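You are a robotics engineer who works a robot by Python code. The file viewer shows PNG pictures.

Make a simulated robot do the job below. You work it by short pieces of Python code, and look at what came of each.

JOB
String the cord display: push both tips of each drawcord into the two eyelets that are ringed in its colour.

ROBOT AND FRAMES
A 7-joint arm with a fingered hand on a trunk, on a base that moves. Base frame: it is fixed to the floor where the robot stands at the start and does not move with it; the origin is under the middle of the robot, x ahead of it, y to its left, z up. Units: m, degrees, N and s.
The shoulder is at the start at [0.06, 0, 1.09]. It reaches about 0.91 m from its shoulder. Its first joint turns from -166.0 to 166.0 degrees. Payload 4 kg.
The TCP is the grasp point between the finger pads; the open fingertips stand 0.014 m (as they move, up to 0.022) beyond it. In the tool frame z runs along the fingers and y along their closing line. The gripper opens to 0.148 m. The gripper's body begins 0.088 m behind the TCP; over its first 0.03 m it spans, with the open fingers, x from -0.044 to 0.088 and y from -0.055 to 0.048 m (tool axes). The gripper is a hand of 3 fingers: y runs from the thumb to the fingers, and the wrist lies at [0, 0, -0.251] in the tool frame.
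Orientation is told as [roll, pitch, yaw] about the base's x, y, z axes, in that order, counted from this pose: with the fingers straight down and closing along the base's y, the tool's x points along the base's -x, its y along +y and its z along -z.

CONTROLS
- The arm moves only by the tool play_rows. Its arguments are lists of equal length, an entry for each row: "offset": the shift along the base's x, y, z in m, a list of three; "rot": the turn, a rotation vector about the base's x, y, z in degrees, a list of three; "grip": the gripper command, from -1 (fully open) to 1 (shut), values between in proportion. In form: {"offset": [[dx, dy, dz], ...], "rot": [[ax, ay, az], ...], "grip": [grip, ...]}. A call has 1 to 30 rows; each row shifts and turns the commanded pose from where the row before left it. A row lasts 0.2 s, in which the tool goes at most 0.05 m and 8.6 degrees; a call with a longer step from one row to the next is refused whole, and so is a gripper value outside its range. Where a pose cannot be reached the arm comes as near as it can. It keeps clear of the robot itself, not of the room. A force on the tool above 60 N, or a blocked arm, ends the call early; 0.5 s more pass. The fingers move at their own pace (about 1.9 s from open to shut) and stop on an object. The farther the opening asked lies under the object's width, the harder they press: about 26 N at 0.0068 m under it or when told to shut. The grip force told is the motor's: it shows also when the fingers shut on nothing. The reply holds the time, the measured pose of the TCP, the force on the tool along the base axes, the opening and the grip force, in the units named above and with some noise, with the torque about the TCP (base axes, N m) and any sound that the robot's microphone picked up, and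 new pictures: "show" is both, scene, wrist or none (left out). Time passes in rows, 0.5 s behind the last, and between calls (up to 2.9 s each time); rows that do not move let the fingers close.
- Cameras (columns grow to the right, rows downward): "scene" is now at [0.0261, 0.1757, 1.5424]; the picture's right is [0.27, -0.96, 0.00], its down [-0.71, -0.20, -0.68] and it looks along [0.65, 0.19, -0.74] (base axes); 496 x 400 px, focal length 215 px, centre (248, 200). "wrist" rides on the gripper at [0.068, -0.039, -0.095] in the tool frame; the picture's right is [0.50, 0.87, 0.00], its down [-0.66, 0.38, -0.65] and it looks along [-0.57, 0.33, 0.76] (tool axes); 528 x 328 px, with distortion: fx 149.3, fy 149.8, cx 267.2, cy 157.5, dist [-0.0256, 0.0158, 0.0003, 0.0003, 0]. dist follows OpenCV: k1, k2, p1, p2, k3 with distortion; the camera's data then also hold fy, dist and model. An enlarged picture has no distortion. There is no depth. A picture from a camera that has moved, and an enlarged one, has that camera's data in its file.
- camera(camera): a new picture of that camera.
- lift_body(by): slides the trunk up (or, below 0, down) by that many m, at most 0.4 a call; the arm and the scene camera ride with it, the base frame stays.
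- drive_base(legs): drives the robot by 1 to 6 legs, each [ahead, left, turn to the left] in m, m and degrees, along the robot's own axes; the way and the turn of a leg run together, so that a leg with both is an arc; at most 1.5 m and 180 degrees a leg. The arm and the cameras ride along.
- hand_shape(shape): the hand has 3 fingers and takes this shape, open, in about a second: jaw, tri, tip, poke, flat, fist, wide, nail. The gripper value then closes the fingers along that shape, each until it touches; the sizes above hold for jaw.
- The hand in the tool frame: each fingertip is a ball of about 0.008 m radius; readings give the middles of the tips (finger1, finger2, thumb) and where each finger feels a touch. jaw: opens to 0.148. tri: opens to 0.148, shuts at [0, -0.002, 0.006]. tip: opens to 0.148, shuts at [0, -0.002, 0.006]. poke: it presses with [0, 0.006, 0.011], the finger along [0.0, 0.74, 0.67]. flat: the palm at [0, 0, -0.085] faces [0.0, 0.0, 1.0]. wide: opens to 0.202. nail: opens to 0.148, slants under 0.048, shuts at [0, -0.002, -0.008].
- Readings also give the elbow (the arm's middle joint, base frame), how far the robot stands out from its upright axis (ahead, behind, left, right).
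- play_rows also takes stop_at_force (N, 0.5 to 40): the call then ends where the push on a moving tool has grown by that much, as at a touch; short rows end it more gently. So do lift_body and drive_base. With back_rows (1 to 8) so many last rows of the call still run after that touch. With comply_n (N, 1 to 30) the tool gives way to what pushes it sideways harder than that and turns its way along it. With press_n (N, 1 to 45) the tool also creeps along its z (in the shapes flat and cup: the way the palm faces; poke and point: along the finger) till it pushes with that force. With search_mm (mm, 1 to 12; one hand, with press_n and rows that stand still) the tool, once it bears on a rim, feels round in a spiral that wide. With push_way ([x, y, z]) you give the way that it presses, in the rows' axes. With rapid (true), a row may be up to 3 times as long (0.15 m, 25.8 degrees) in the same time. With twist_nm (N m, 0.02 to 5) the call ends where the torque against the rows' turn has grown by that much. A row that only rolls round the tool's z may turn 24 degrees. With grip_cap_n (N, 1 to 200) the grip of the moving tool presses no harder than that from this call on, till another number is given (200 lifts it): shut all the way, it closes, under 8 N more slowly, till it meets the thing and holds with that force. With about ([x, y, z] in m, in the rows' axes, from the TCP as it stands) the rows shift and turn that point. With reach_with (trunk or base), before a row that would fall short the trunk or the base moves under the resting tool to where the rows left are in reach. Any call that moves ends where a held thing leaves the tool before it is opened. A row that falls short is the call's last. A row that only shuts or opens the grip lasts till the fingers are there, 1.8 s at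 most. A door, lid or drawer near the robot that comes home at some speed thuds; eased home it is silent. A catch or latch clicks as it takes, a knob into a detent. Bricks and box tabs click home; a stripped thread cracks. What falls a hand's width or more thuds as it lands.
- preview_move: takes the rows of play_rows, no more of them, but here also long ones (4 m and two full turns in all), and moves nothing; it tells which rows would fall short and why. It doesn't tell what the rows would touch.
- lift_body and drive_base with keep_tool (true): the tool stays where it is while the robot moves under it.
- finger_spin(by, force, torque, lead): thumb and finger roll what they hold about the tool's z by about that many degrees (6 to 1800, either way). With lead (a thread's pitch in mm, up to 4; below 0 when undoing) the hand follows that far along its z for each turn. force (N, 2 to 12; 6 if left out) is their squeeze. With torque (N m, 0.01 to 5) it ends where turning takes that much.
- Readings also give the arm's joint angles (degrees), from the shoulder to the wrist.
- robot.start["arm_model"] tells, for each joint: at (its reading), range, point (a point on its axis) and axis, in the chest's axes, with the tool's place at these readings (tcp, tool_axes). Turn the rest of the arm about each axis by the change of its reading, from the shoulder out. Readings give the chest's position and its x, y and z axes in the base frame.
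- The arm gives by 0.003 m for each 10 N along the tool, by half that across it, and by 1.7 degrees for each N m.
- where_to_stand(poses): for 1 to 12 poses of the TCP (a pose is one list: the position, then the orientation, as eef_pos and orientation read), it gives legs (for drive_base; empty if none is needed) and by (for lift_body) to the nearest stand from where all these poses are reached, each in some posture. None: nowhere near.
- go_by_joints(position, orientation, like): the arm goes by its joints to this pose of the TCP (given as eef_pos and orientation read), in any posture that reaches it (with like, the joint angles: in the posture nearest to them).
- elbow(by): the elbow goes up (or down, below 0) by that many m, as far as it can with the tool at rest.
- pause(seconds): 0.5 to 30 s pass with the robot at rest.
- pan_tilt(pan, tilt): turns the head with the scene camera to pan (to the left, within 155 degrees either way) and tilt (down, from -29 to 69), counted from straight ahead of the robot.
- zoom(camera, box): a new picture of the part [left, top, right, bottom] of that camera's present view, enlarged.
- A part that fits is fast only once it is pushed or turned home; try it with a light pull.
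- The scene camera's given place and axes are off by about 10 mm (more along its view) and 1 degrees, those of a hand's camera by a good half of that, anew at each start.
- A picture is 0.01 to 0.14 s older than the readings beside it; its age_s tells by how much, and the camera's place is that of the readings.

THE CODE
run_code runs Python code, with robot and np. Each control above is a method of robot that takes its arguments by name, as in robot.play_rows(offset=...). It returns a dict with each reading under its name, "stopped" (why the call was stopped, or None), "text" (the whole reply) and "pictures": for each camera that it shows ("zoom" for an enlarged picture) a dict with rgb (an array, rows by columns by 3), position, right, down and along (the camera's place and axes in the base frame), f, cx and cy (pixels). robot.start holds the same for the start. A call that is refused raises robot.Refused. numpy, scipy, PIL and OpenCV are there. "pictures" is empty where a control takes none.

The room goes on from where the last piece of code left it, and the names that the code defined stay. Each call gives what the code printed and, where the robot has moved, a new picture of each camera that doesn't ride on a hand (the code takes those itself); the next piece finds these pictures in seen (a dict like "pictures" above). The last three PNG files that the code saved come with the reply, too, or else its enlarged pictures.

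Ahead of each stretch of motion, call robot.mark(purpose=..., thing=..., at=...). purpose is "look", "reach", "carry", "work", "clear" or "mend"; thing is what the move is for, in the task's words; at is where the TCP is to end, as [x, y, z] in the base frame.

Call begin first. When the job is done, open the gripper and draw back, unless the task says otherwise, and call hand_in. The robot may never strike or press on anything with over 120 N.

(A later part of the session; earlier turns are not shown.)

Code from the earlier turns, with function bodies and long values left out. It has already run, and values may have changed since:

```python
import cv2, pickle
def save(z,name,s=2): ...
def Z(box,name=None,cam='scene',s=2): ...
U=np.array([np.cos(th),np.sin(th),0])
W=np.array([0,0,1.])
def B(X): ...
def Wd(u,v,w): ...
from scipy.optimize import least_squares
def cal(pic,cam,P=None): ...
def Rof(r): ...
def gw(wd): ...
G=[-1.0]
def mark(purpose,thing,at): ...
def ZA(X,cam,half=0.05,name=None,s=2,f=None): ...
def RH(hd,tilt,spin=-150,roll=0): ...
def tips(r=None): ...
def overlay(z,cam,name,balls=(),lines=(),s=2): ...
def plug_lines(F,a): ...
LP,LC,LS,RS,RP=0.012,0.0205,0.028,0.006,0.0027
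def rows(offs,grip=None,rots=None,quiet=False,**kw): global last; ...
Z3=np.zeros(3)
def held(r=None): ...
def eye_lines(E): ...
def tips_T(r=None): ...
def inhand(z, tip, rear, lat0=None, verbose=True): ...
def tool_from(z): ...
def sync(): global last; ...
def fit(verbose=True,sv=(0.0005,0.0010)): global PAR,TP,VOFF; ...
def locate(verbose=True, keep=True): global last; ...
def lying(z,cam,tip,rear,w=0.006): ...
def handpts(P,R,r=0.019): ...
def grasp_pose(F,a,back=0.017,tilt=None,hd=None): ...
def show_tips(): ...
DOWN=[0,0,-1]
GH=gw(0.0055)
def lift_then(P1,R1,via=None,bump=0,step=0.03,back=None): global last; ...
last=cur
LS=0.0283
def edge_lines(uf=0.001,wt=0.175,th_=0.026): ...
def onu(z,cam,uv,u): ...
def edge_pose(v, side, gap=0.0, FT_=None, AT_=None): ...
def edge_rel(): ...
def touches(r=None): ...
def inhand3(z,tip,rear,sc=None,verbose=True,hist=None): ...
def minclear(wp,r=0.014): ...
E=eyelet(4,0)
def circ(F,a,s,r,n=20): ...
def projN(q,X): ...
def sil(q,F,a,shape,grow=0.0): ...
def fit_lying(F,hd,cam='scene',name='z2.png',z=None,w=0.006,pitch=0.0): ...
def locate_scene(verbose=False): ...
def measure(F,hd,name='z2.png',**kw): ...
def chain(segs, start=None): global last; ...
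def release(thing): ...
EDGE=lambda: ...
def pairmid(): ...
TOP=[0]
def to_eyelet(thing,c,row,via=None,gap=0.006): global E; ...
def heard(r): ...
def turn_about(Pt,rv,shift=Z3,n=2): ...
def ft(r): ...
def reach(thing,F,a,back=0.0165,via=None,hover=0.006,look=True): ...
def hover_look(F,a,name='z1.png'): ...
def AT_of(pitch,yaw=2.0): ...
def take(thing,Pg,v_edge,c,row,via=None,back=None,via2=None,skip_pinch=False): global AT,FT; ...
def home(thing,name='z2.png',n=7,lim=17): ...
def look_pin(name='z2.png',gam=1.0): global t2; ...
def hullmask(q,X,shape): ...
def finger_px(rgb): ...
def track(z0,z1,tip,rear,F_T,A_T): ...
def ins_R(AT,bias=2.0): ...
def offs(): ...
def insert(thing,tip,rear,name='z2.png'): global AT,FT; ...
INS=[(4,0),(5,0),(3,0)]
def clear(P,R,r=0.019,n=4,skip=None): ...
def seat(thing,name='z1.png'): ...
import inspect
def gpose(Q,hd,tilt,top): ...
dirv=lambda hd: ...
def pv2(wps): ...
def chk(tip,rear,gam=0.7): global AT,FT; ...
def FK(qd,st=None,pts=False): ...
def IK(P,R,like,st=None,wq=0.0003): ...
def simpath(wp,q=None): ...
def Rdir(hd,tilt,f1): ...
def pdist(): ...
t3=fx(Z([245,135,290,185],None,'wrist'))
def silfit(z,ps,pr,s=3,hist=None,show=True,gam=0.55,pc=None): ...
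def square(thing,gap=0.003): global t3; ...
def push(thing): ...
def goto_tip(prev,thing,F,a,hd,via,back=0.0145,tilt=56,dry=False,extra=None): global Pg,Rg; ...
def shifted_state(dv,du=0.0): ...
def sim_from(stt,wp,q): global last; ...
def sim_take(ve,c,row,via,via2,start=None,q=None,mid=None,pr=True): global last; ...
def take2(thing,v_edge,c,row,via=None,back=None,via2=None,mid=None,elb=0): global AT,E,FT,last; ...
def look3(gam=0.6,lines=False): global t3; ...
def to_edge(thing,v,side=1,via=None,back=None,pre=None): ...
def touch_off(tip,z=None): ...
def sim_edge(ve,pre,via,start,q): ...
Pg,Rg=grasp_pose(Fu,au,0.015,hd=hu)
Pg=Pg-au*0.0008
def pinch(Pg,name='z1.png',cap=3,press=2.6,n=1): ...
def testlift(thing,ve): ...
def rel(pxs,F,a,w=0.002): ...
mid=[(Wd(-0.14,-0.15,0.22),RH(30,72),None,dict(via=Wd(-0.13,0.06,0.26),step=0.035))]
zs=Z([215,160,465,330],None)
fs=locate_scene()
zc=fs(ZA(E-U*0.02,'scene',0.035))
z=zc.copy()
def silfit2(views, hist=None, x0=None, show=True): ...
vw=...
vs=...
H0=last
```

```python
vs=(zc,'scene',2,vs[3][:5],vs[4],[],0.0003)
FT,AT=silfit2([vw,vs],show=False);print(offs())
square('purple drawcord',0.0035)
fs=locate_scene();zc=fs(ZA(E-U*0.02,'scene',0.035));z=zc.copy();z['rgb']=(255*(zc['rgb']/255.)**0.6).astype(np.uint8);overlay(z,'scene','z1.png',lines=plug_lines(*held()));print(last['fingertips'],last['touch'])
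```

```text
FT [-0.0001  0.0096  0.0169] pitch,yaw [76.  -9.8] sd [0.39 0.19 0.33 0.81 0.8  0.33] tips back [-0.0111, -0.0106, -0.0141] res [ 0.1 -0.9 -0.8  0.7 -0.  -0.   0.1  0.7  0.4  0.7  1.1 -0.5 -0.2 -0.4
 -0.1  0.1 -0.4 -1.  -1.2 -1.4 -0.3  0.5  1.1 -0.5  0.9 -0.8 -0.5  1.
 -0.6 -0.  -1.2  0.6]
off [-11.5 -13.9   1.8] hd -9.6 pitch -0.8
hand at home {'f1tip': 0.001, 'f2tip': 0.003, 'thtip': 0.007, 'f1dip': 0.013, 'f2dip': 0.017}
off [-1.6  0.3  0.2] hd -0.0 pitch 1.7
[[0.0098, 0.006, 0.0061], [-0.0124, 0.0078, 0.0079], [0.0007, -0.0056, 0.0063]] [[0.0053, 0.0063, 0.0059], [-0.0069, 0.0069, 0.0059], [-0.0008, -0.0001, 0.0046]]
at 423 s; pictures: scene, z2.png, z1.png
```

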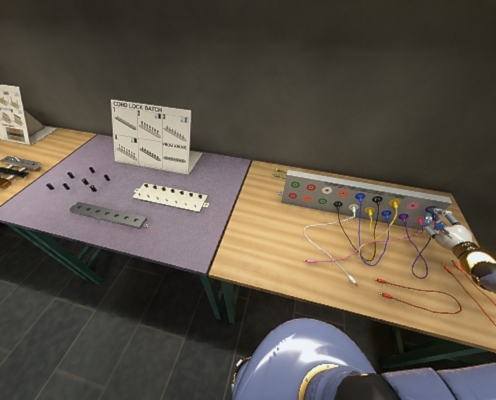

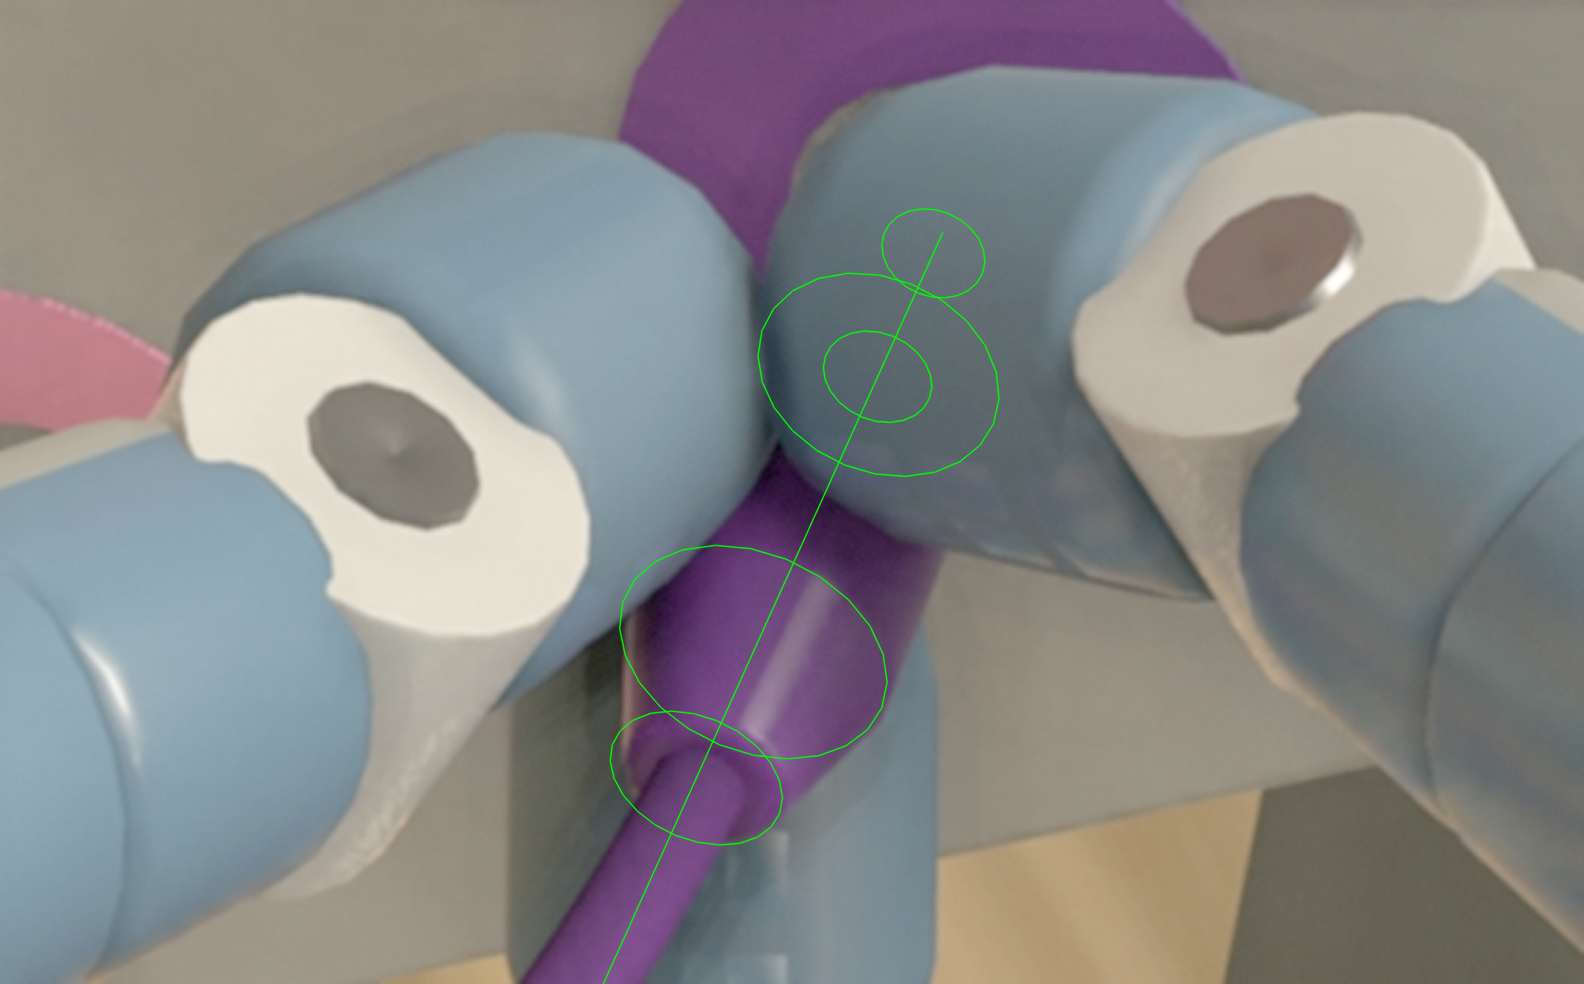

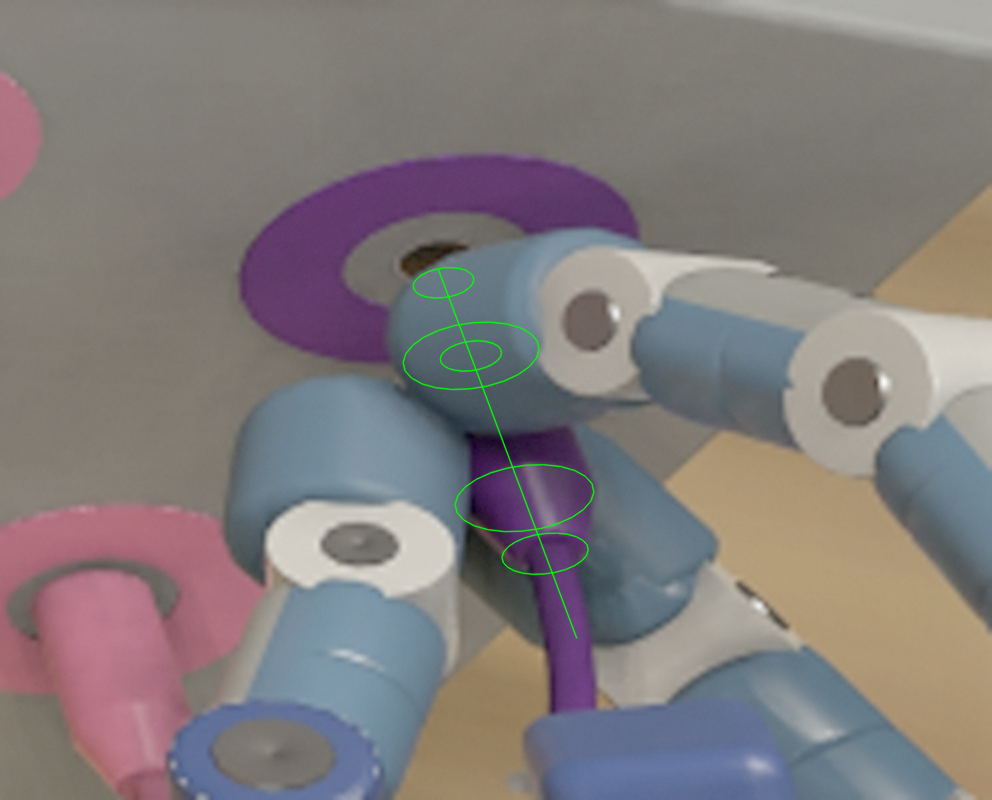

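```python
vw=(t3,'wrist',3,[(628,625),(624,680),(622,750),(944,553),(922,615),(900,670),(878,725),(838,768),(792,815)],[(631,750),(660,728),(707,722),(757,746),(787,786),(783,823),(747,845)],[(822,580)],0.00015)
vs=(zc,'scene',2,[(577,430),(589,465),(596,495),(594,520),(586,550),(469,517),(492,543),(517,568)],[(545,538),(570,540)],[],0.0004)
FT,AT=silfit2([vw,vs],hist=[H0,last]);print(offs())
```

```text
FT [0.0002 0.0093 0.0165] pitch,yaw [76.8 -9.1] sd [0.34 0.2  0.31 0.74 0.76 0.33] tips back [-0.0102, -0.0101, -0.0135] res [ 0.3 -0.6 -0.8 -0.1 -0.2  0.5  0.1 -0.1  0.1  0.9  1.  -0.7 -0.4 -0.3
  0.   0.2  0.1 -1.2 -0.5  0.1  0.1  1.6  0.8  0.2 -0.   0.7  1.5 -1.4
  0.1  1.  -0.5 -0.6 -0.7  0.7  0.8  0.   0.5]
off [-2.   0.8  0.2] hd 0.8 pitch 0.8
at 423 s; pictures: z2.png, z1.png
```

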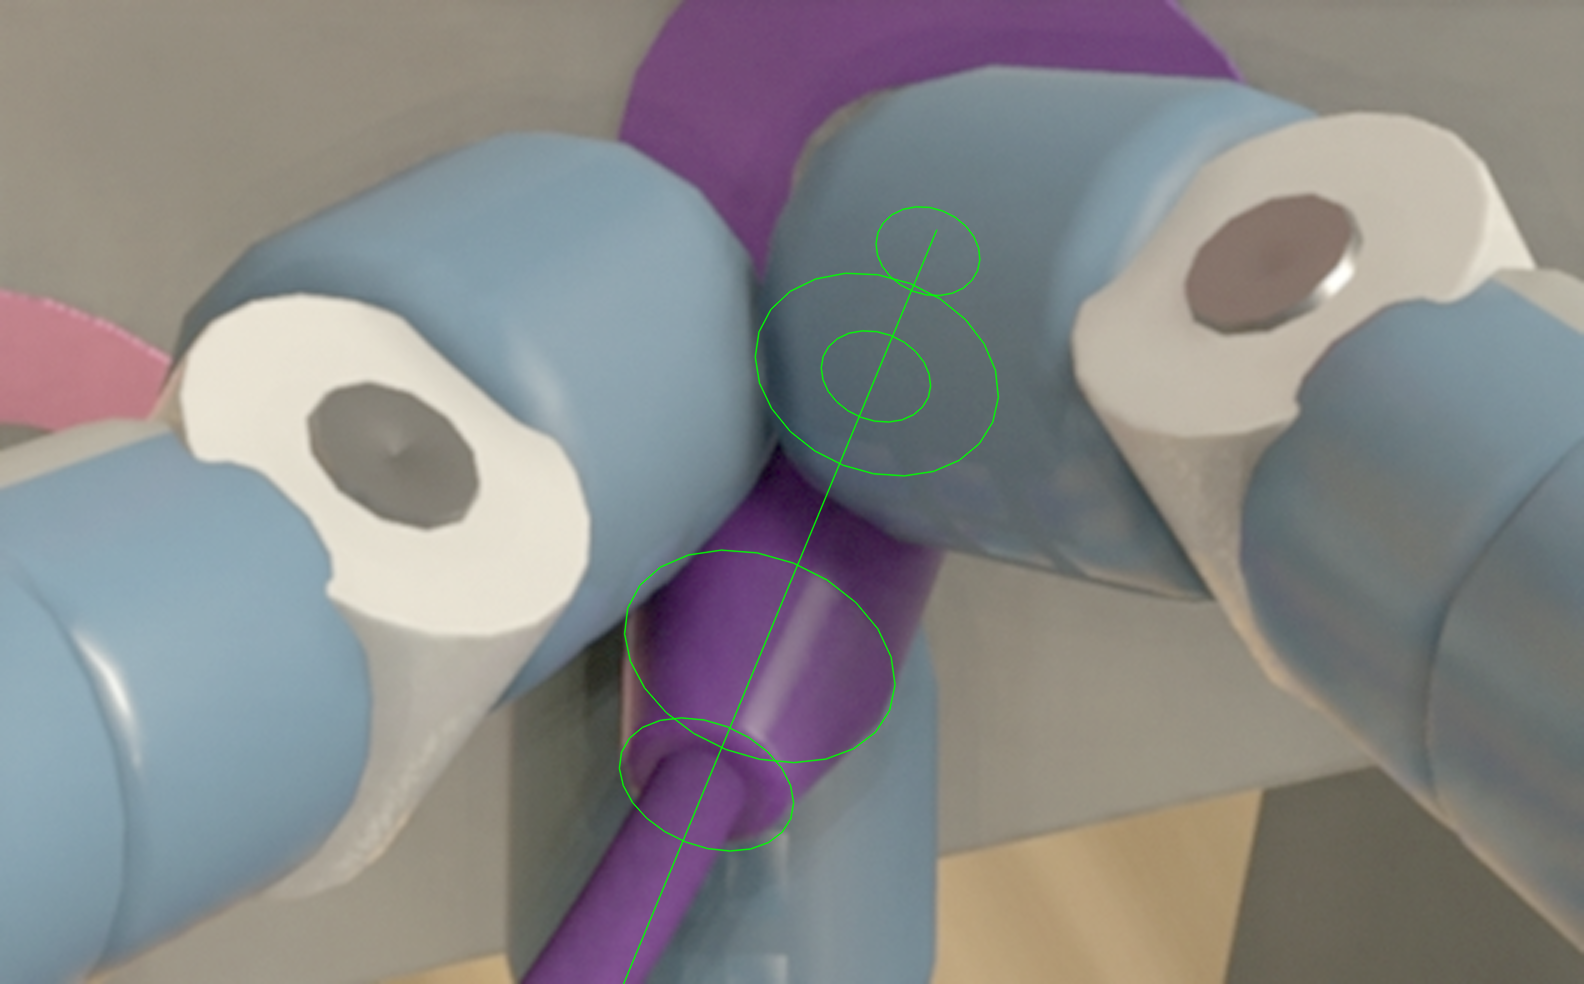

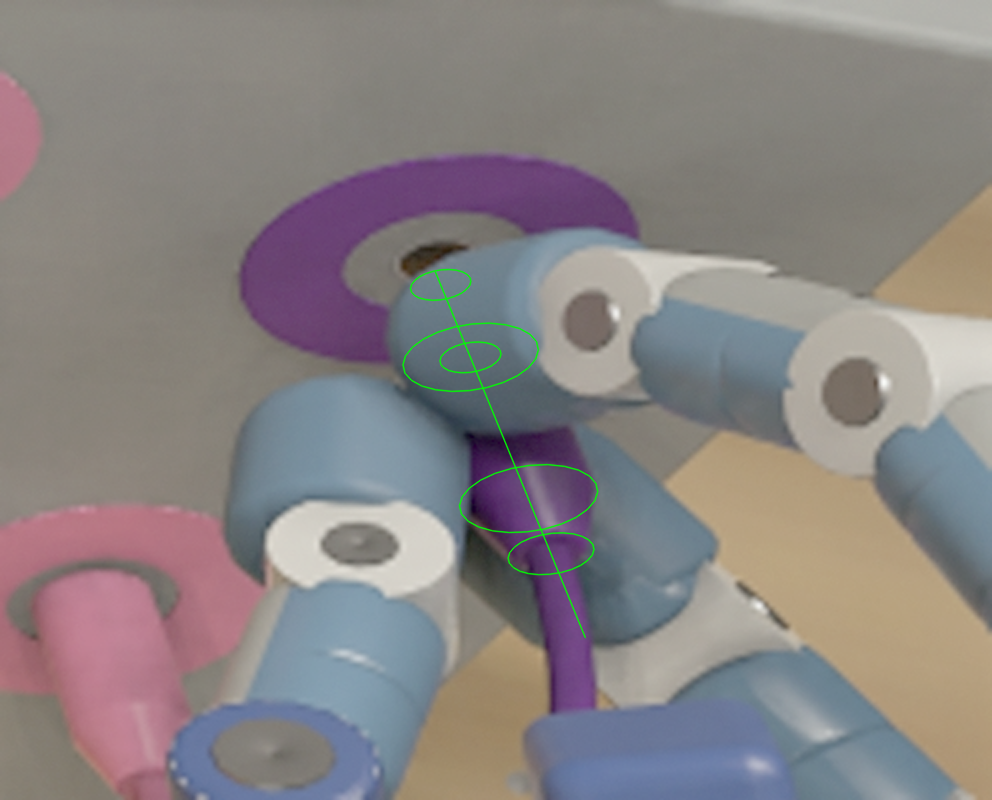

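```python
print(push('purple drawcord'))
```

```text
stage1 (array([-2.1, -0.4, -1. ]), array([-0.02,  0.01, -0.05])) False off [ 7.5  1.2 -0.6] hd 0.7 pitch 0.9
home (array([-12.2,   2.8,   1. ]), array([0.02, 0.03, 0.  ])) ['heard: snap'] False gf 16.0
pull 2.9 [] None
virtual depth 0.0143
True
at 428 s; pictures: scene, z2.png
```

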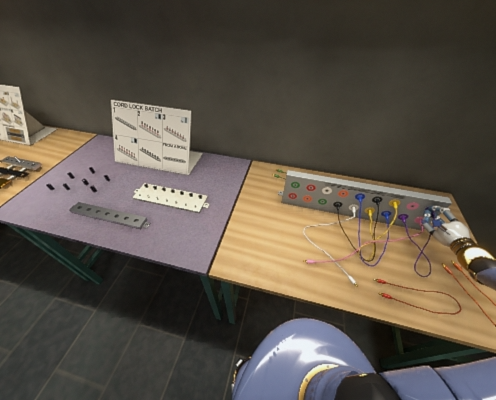

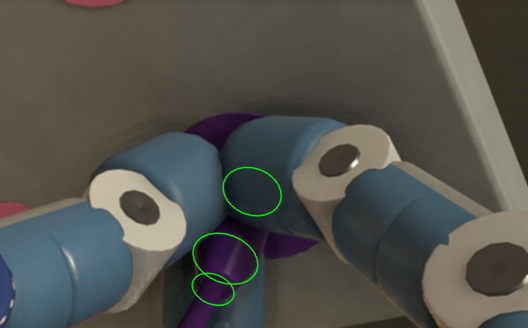

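```python
INS.append((8,1))
zs=Z([285,210,375,290],None);save(zs,'z3.png',2)
Fp,ap,hp=lying(zs,'scene',(240,500),(348,514))
Fp,ap,hp=measure(Fp,hp)
ex=[(Wd(-0.24,0.07,0.14),RH(75,64),None,dict(via=Wd(-0.18,-0.2,0.22),step=0.04))]
goto_tip('purple drawcord','pink drawcord',Fp,ap,hp,None,extra=ex,back=0.0145,dry=True);print(clear(Pg,Rg,n=4))
P0=np.array(last['eef_pos']);st=(P0-U*0.04+W*0.014,Rof(last));qq=simpath([(st[0],None)]+chain(ex+[(Pg,Rg,None,{})],start=st));print(qq[::3]);q=qq[-1]
mid=[(Wd(-0.13,-0.11,0.22),RH(30,72),None,dict(via=Wd(-0.12,0.06,0.26),step=0.035))]
qs=sim_take(0.10,7,1,Wd(-0.2,0.1,0.22),Wd(-0.11,-0.18,0.17),start=(Pg,Rg),q=q,mid=mid)
```

```text
F [-0.2528  0.1585  0.006 ] hd 96.5 len 0.0384
lying [-0.2559  0.1576  0.006 ] hd 101.5
every row is in reach 16 [('f1tip', 0.068), ('f2tip', 0.097), ('f2tip', 0.121)] [  42.   59.   29.  103. -155.  -57.   99.]
{'wrist': 0.152, 'palm': 0.184, 'f2pip': 0.191, 'f2dip': 0.208}
[[  73.   65.   39.   90.  -90.  -38.   88.]
 [  77.   52.   34.   99. -112.  -53.  101.]
 [  75.   46.   33.  108. -125.  -60.  100.]
 [  67.   44.   34.  114. -134.  -60.   99.]
 [  54.   51.   32.  111. -145.  -58.   98.]
 [  41.   60.   29.  103. -155.  -57.   98.]]
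0.1 13 16 edge [  46.   61.   45.   78. -143.  -51.   79.] end [ 70.  62.  43. 106. -43. -36.  44.] max j6 -27.0 [('f2tip', 0.028), ('f2tip', 0.034), ('f1tip', 0.043)]
at 428 s; pictures: scene, z3.png, z2.png
```

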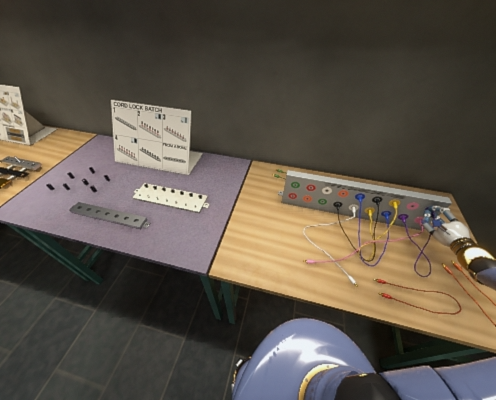

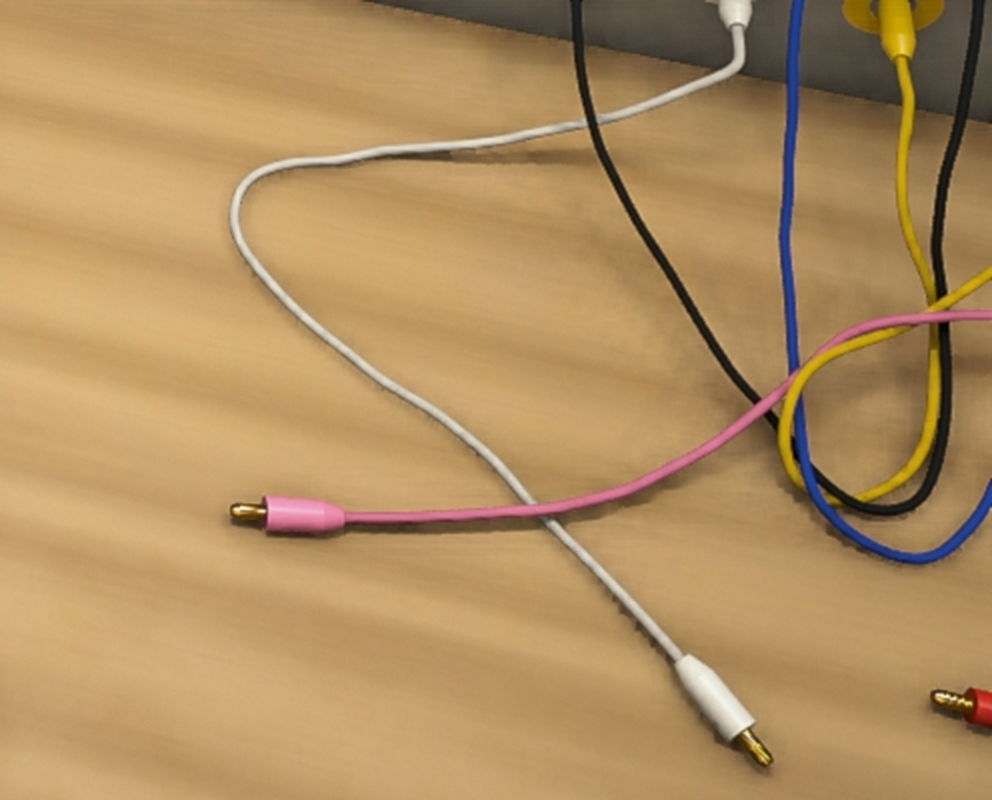

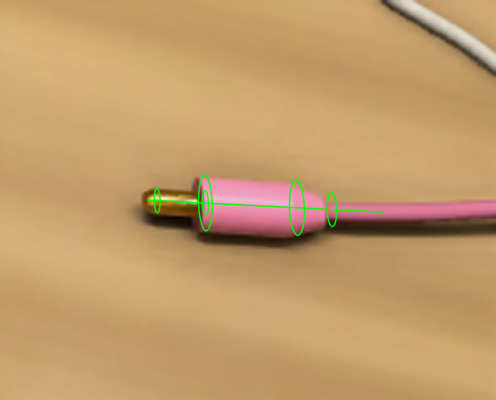

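```python
Fp,ap,hp=lying(zs,'scene',(238,511),(344,517))
print(goto_tip('purple drawcord','pink drawcord',Fp,ap,hp-1,None,extra=ex,back=0.0145))
zs=ZA(Fp,'scene',0.06);overlay(zs,'scene','z2.png',lines=plug_lines(Fp,ap))
```

```text
F [-0.2565  0.159   0.006 ] hd 101.2 len 0.0379
every row is in reach 16 [('f1tip', 0.068), ('f2tip', 0.097), ('f2tip', 0.121)] [  42.   59.   29.  104. -154.  -56.   98.]
t 433.4 B [-0.2559  0.1452  0.0263] ori [36.4 45.9 -3. ] F [0.4, 0.2, -1.0] T [0.0, -0.02, -0.02] w 0.0223 gf 0.0 stop None
    fingertips: [[0.0163, 0.0099, 0.0054], [-0.0168, 0.0081, 0.0068], [-0.0003, -0.0189, 0.0061]]
    joint angles: [35.4, 56.2, 20.5, 104.4, -145.7, -59.3, 91.8]
    joints allow a turn about the tool's z of: [100.0, -270.0]
   tips [[-0.2567, 0.1593, 0.039], [-0.2393, 0.1469, 0.0137], [-0.2704, 0.1411, 0.0148]]
True
at 433 s; pictures: scene, z1.png, z2.png
```

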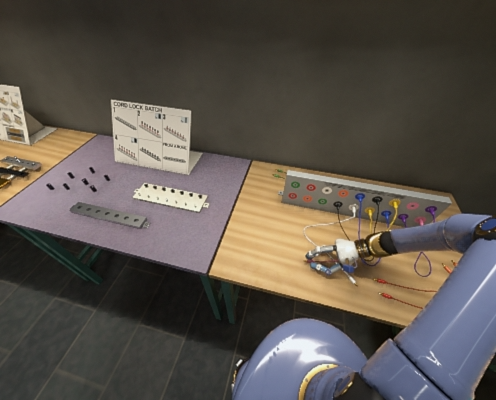

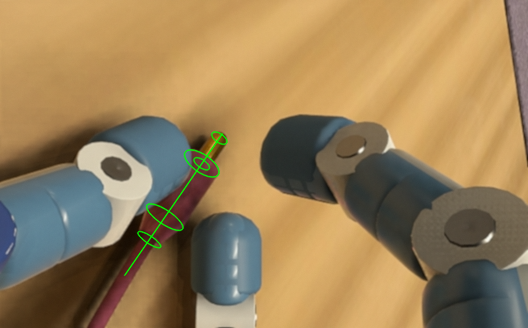

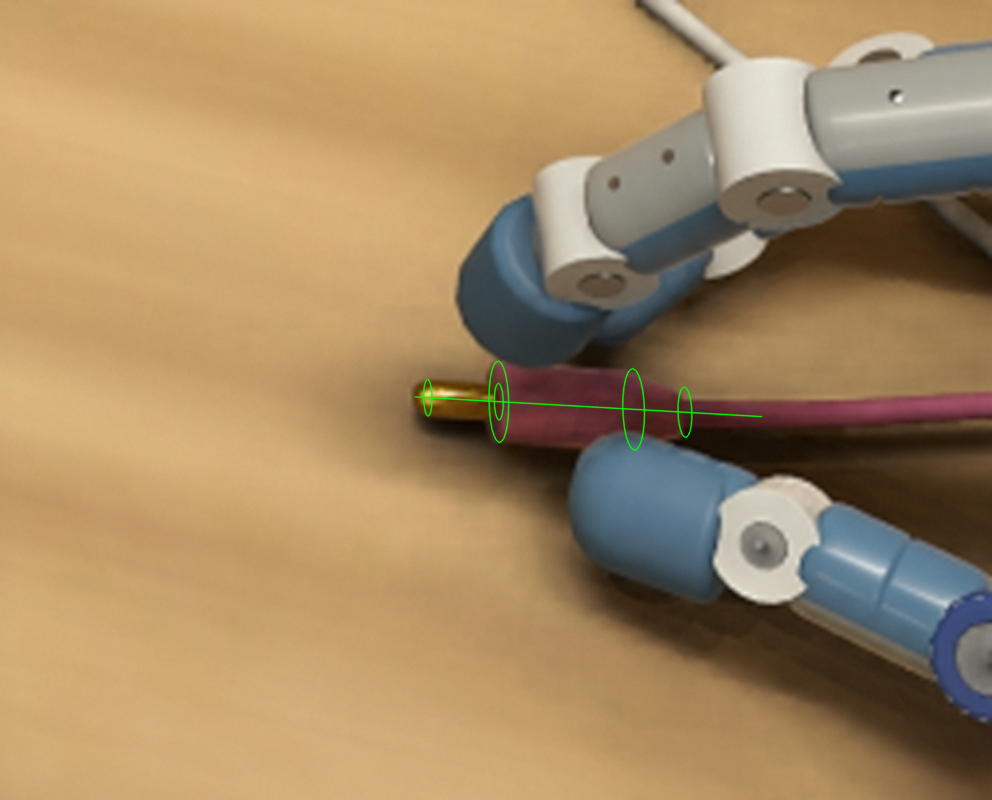

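```python
print(pinch(Pg,press=1.8))
```

```text
t 2.4 pinch dist 0.0225 h 0.0104 [True, True] top touch False gf 2.5 w 0.0079 Fz 2.2 None
   tips [[-0.2546, 0.1506, 0.02], [-0.2414, 0.1478, 0.0105], [-0.2634, 0.1437, 0.0096]]
True
at 437 s; pictures: scene, z1.png
```

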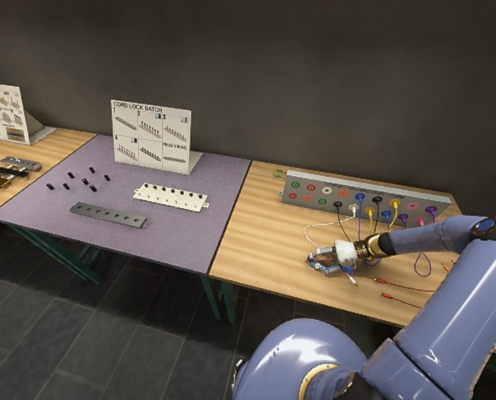

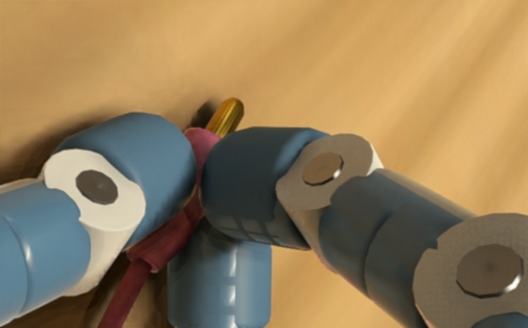

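```python
def pinch(Pg,name='z1.png',cap=3,press=2.0):
    sync();d=Pg+W*0.0005-np.array(last['eef_pos']);h=d*[1,1,0]
    if np.linalg.norm(h)>0.003:
        rows([h+W*min(0,d[2]+0.006),Z3],gw(0.019) if G[0]>gw(0.01) else G[0],quiet=True);sync();d=Pg+W*0.0005-np.array(last['eef_pos'])
    rows([d],gw(0.0185) if G[0]<gw(0.0219) else (gw(0.018) if G[0]>gw(0.01) else G[0]),quiet=True)
    t1=last['t'];r=rows([Z3]*2,press_n=press,push_way=DOWN,grip_cap_n=cap,quiet=True);f0=r['wrist_force'][2]
    r=rows([Z3],GH,quiet=True)
    for k in range(4):
        T=tips_T();tc=touches();ii=[i for i in range(3) if i!=TOP[0]];dist=np.linalg.norm(T[ii[0]]-T[ii[1]]);h=B(pairmid())[2]
        inner=[bool(tc[i] is not None and (tc[i]-T[i])@(T[j]-T[i])/dist>0.0025) for i,j in(ii,ii[::-1])]
        print('t',round(r['t']-t1,1),'f0',f0,'pinch dist',round(dist,4),'h',round(h,4),inner,'top touch',tc[TOP[0]] is not None,'gf',r['grip_force'],'w',r['grip_width'],'Fz',r['wrist_force'][2],r['stopped'])
        if all(inner) or k==3: break
        r=rows([Z3],quiet=True)
    if name: z=Z([235,115,315,185],None,'wrist');save(z,name,1)
    sync();show_tips()
    return all(inner) and dist>0.0222
Pg=Pg+ap*0.002+U*0.0015;mark('mend','pink drawcord',Pg)
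print(pinch(Pg))
```

```text
t 2.0 f0 -0.4 pinch dist 0.0227 h 0.011 [True, True] top touch False gf 3.6 w 0.0086 Fz 0.1 None
   tips [[-0.2546, 0.1551, 0.0236], [-0.2421, 0.1518, 0.0102], [-0.2641, 0.1463, 0.0096]]
True
at 439 s; pictures: scene, z1.png
```

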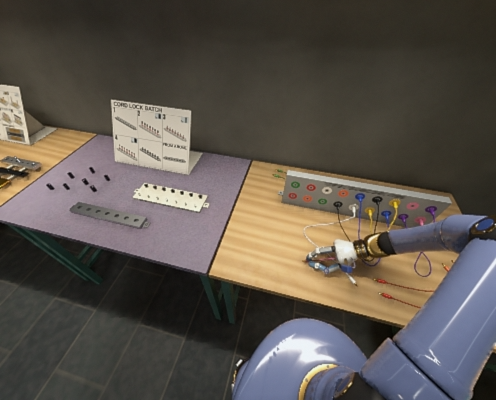

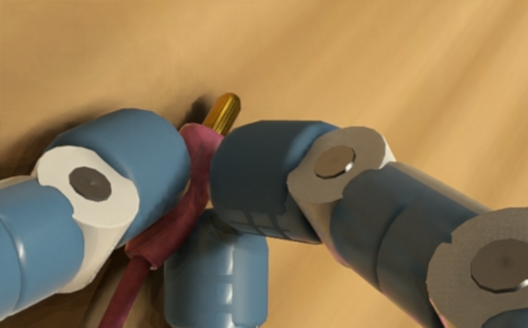

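```python
rows([Z3,Z3],gw(0.019),quiet=True)
z=Z([235,115,315,185],None,'wrist');save(z,'z1.png',2);sync();show_tips()
fs=locate_scene();zs=fs(ZA(Fp,'scene',0.04));save(zs,'z2.png',2)
```

```text
tips [[-0.2546, 0.1599, 0.0287], [-0.2372, 0.1511, 0.0081], [-0.2683, 0.1448, 0.0069]]
at 441 s; pictures: scene, z1.png, z2.png
```

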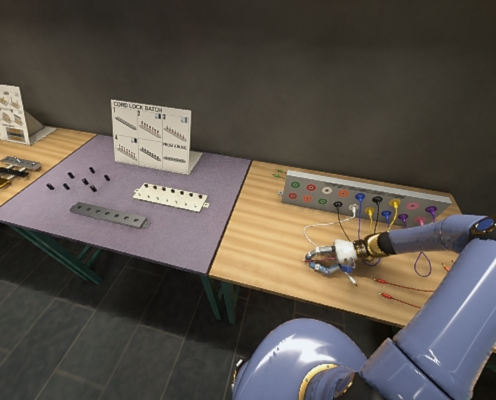

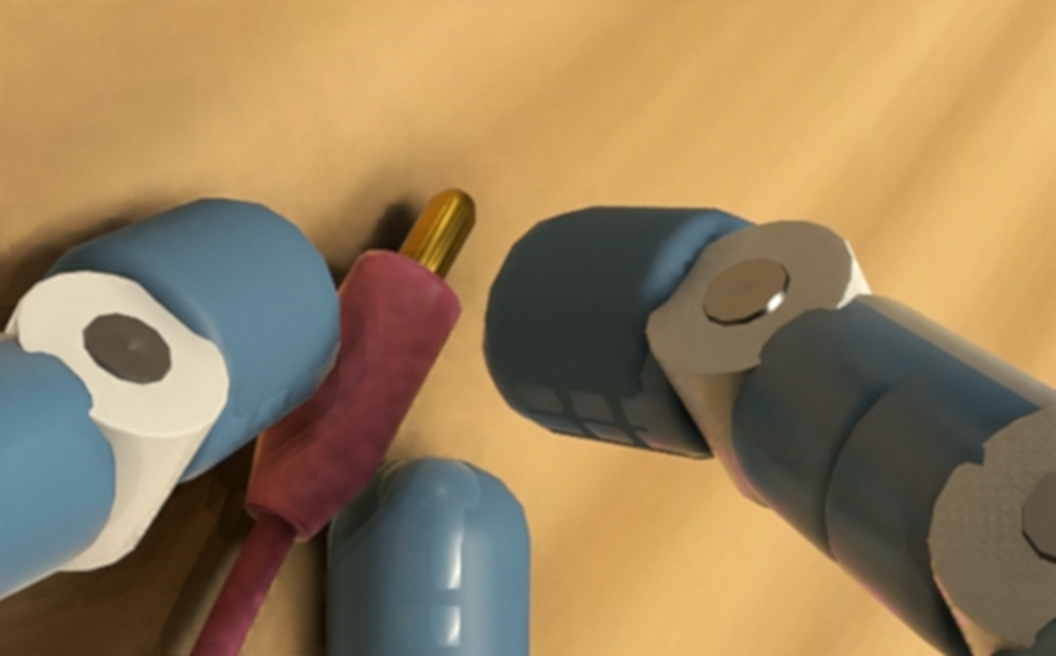

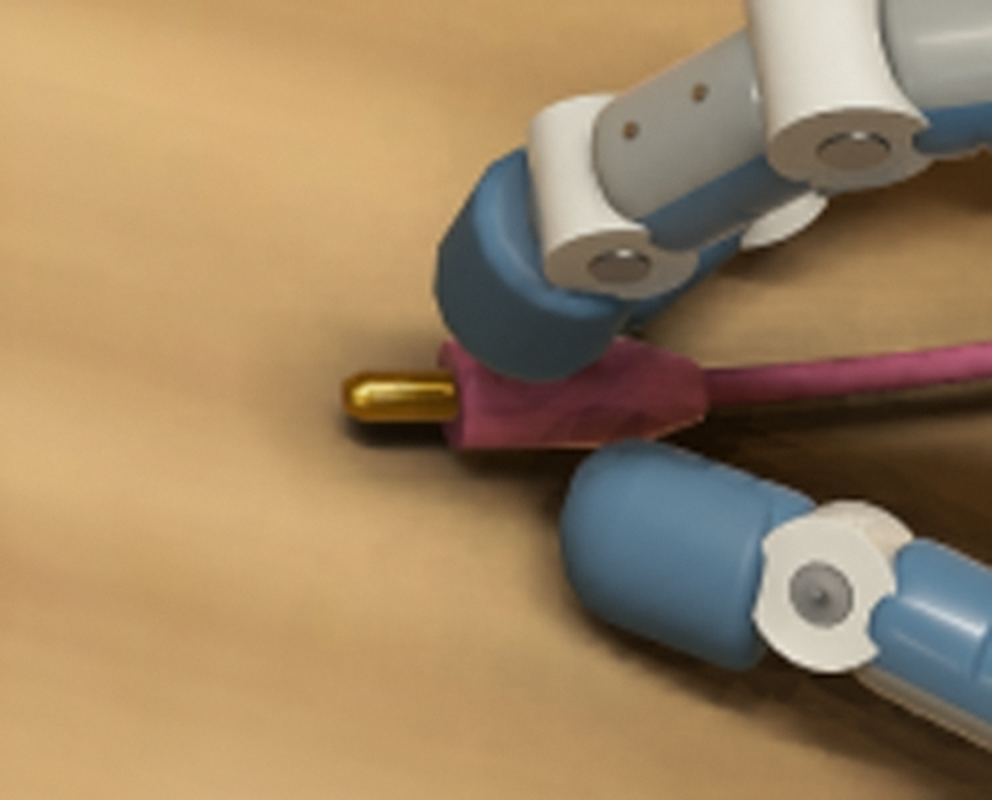

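```python
Fp,ap,hp=lying(zs,'scene',(366,397),(706,388));lying(z,'wrist',(449,215),(275,520));print(last['wrist_force'])
src=inspect.getsource(pinch).replace("[Z3]*2,press_n","[Z3]*3,press_n").replace("r=rows([Z3],GH,quiet=True)","r=rows([-W*0.0005,Z3],GH,quiet=True)");exec(src)
Pg,Rg=grasp_pose(Fp,ap,0.0135,hd=100.2);mark('reach','pink drawcord',Pg)
print(pinch(Pg,press=2.3))
```

```text
F [-0.2567  0.1637  0.006 ] hd 106.3 len 0.0387
F [-0.2576  0.1642  0.006 ] hd 105.9 len 0.0373
[-0.6, 0.5, 0.3]
t 1.6 f0 0.8 pinch dist 0.0229 h 0.0095 [True, True] top touch False gf 3.1 w 0.0094 Fz 0.3 None
   tips [[-0.2539, 0.1599, 0.0225], [-0.2405, 0.1549, 0.0084], [-0.263, 0.1503, 0.0075]]
True
at 444 s; pictures: scene, z1.png
```

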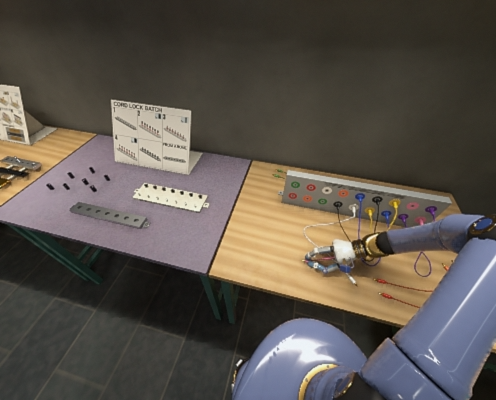

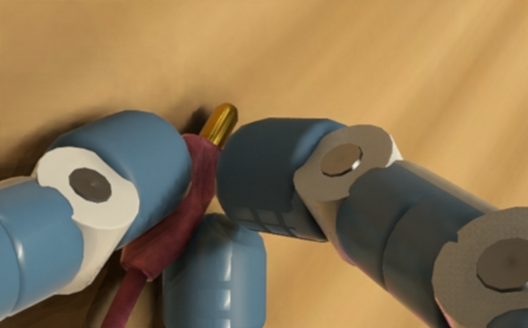

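```python
print(take2('pink drawcord',0.10,7,1,via=Wd(-0.2,0.1,0.22),via2=Wd(-0.11,-0.18,0.17),mid=mid))
zs=Z([215,160,465,330],None);save(zs,'z3.png',2)
```

```text
at edge 446.8 [39.5, 55.8, 32.6, 78.7, -130.2, -56.6, 72.4] None 2.4
edge lat,up -0.0015 0.0162 dist 0.0233
touch lat,up 0.0004 0.0099 F 2.4
pressed lat,up 0.0007 -0.0017 F [-2.4, -4.1, 4.8] None
seated [True, True, True] 5.8 None
at eyelet 455.0 [61.5, 56.4, 31.2, 104.2, -49.2, -40.7, 59.0] None 5.5
ok
at 455 s; pictures: scene, z1.png, z2.png, z3.png
```

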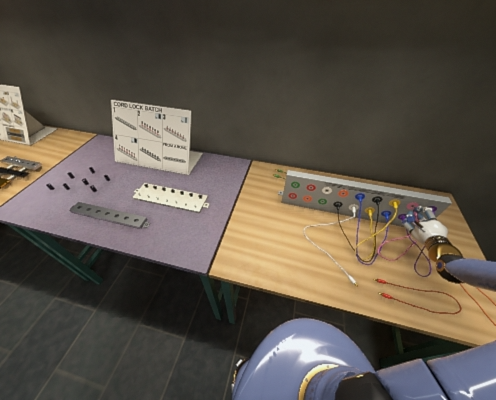

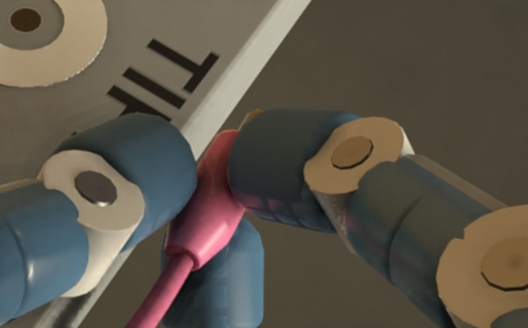

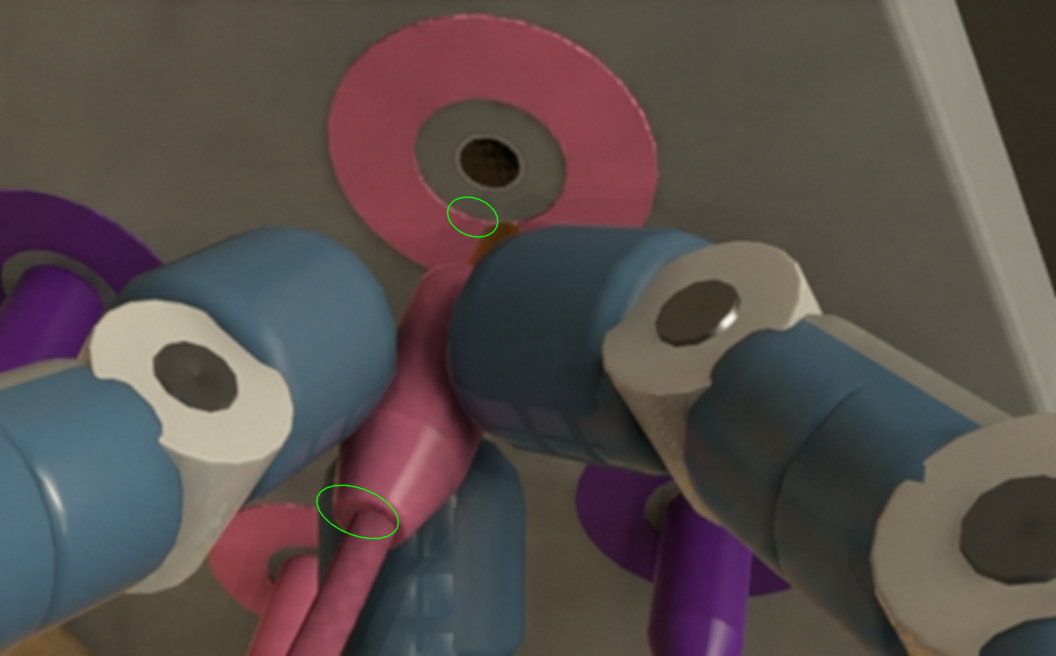

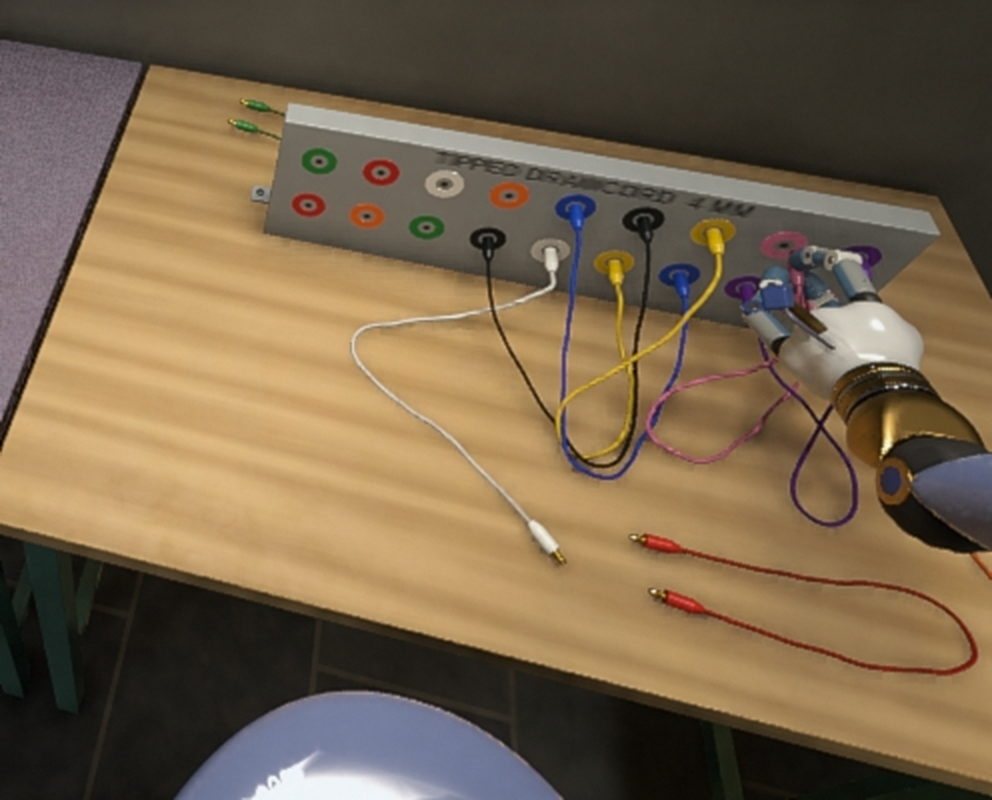

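```python
chk((503,246),(372,524))
```

```text
FT [0.0035 0.0046 0.0192] AT [0.267 0.22  0.938] pitch 70.0 yaw -3.3 tips [[-0.0118, 0.0013, 0.0104], [-0.0159, -0.0095, -0.0066], [-0.0164, 0.0106, -0.006]] res [-0.  -1.6  0.1  1.1 -0.5  1.9  0.6  1.8]
off [-6.7 -4.5  1.5] hd -3.1 pitch 5.0
hand at home {'f1tip': 0.001, 'f2tip': 0.006, 'thtip': 0.008, 'f1dip': 0.011, 'f2dip-81': 0.021} el 16.9 palm h 0.157
at 455 s; pictures: z2.png
```

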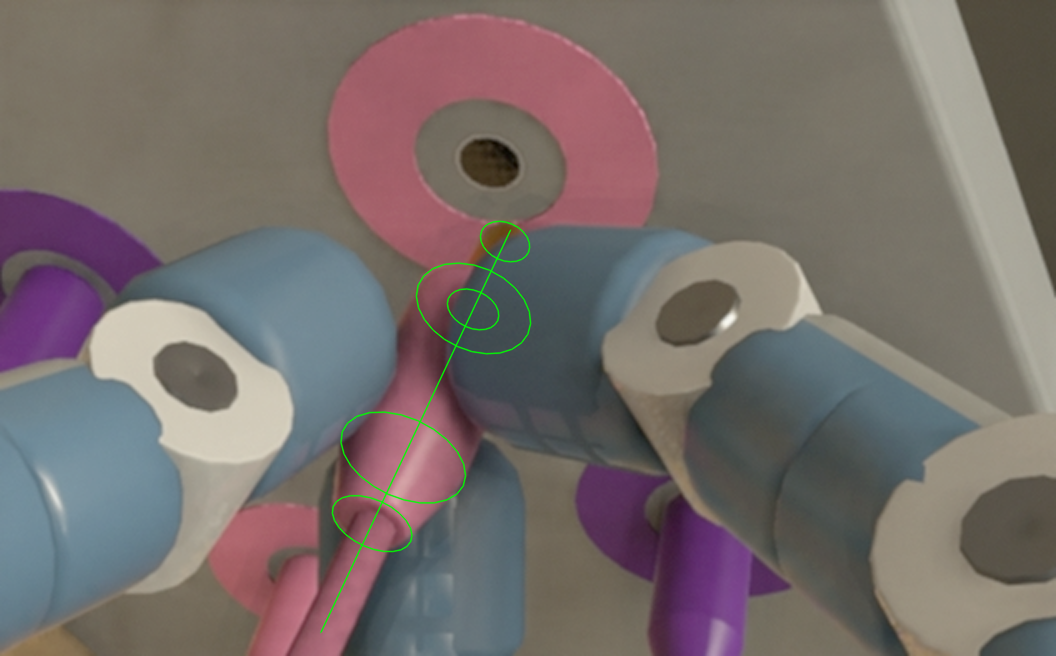

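```python
print(insert('pink drawcord',(502,247),(372,524)))
```

```text
FT [0.0034 0.0045 0.0192] AT [0.261 0.22  0.94 ] pitch 70.3 yaw -3.5 tips [[-0.0118, 0.0013, 0.0104], [-0.0158, -0.0095, -0.0066], [-0.0164, 0.0106, -0.006]] res [-0.  -1.6  0.2  1.1 -0.5  1.9  0.7  1.7]
off [-6.8 -4.5  1.4] hd -3.3 pitch 4.7
tracked [[502, 247], [372, 522]]
off [-3.2  0.4  0.3] hd -0.4 pitch 3.0
stage1 (array([-1.8, -1.1, -0.4]), array([-0.  , -0.02,  0.03])) False off [ 6.9 -0.   0.7] hd -0.5 pitch 3.1
home (array([-11.5,  -0.6,   2.8]), array([-0.02, -0.02, -0.02])) ['heard: snap'] False gf 15.8
pull 2.4 [] None
virtual depth 0.0141
True
at 460 s; pictures: scene, z1.png, z2.png
```

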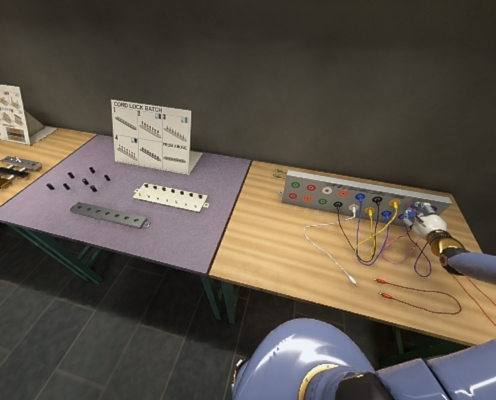

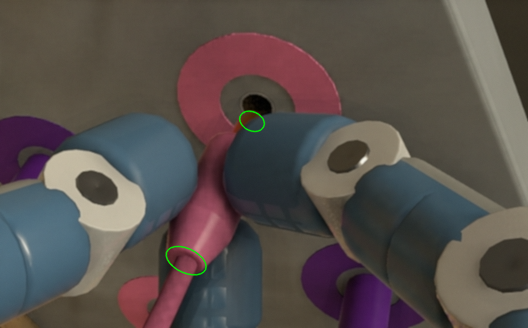

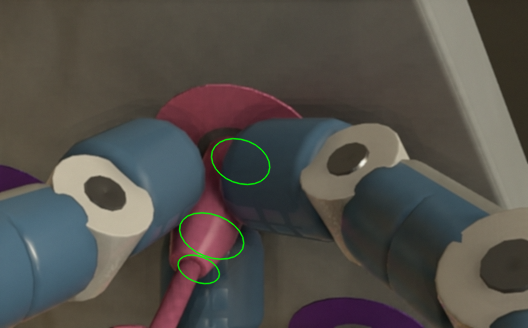

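```python
INS.append((7,1))
for side in(1,-1):
    print(side,[(round(ve,3),[(k,v) for k,v in clear(*edge_pose(ve,side,-0.009),0.017,n=12).items() if '-' in k][:1]) for ve in np.arange(-0.09,0.09,0.015)])
zs=Z([400,230,496,340],None);save(zs,'z3.png',2)
```

```text
1 [(np.float64(-0.09), [('thdip-61', 0.011)]), (np.float64(-0.075), [('thpip-61', 0.007)]), (np.float64(-0.06), [('thpip-61', 0.011)]), (np.float64(-0.045), [('thdip-51', 0.007)]), (np.float64(-0.03), [('thdip-51', 0.01)]), (np.float64(-0.015), [('thpip-51', 0.007)]), (np.float64(0.0), [('thpip-51', 0.01)]), (np.float64(0.015), [('thdip-41', 0.008)]), (np.float64(0.03), [('thdip-41', 0.009)]), (np.float64(0.045), [('thpip-41', 0.008)]), (np.float64(0.06), [('thpip-41', 0.01)]), (np.float64(0.075), [('thpip-41', 0.018)])]
-1 [(np.float64(-0.09), [('f2dip-51', 0.01)]), (np.float64(-0.075), [('f2dip-51', 0.009)]), (np.float64(-0.06), [('f2pip-41', 0.01)]), (np.float64(-0.045), [('f2pip-41', 0.008)]), (np.float64(-0.03), [('f2dip-41', 0.01)]), (np.float64(-0.015), [('f2dip-41', 0.009)]), (np.float64(0.0), [('f2dip-41', 0.015)]), (np.float64(0.015), [('f2tip-41', 0.021)]), (np.float64(0.03), [('f2tip-41', 0.029)]), (np.float64(0.045), []), (np.float64(0.06), []), (np.float64(0.075), [])]
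at 460 s; pictures: z3.png
```

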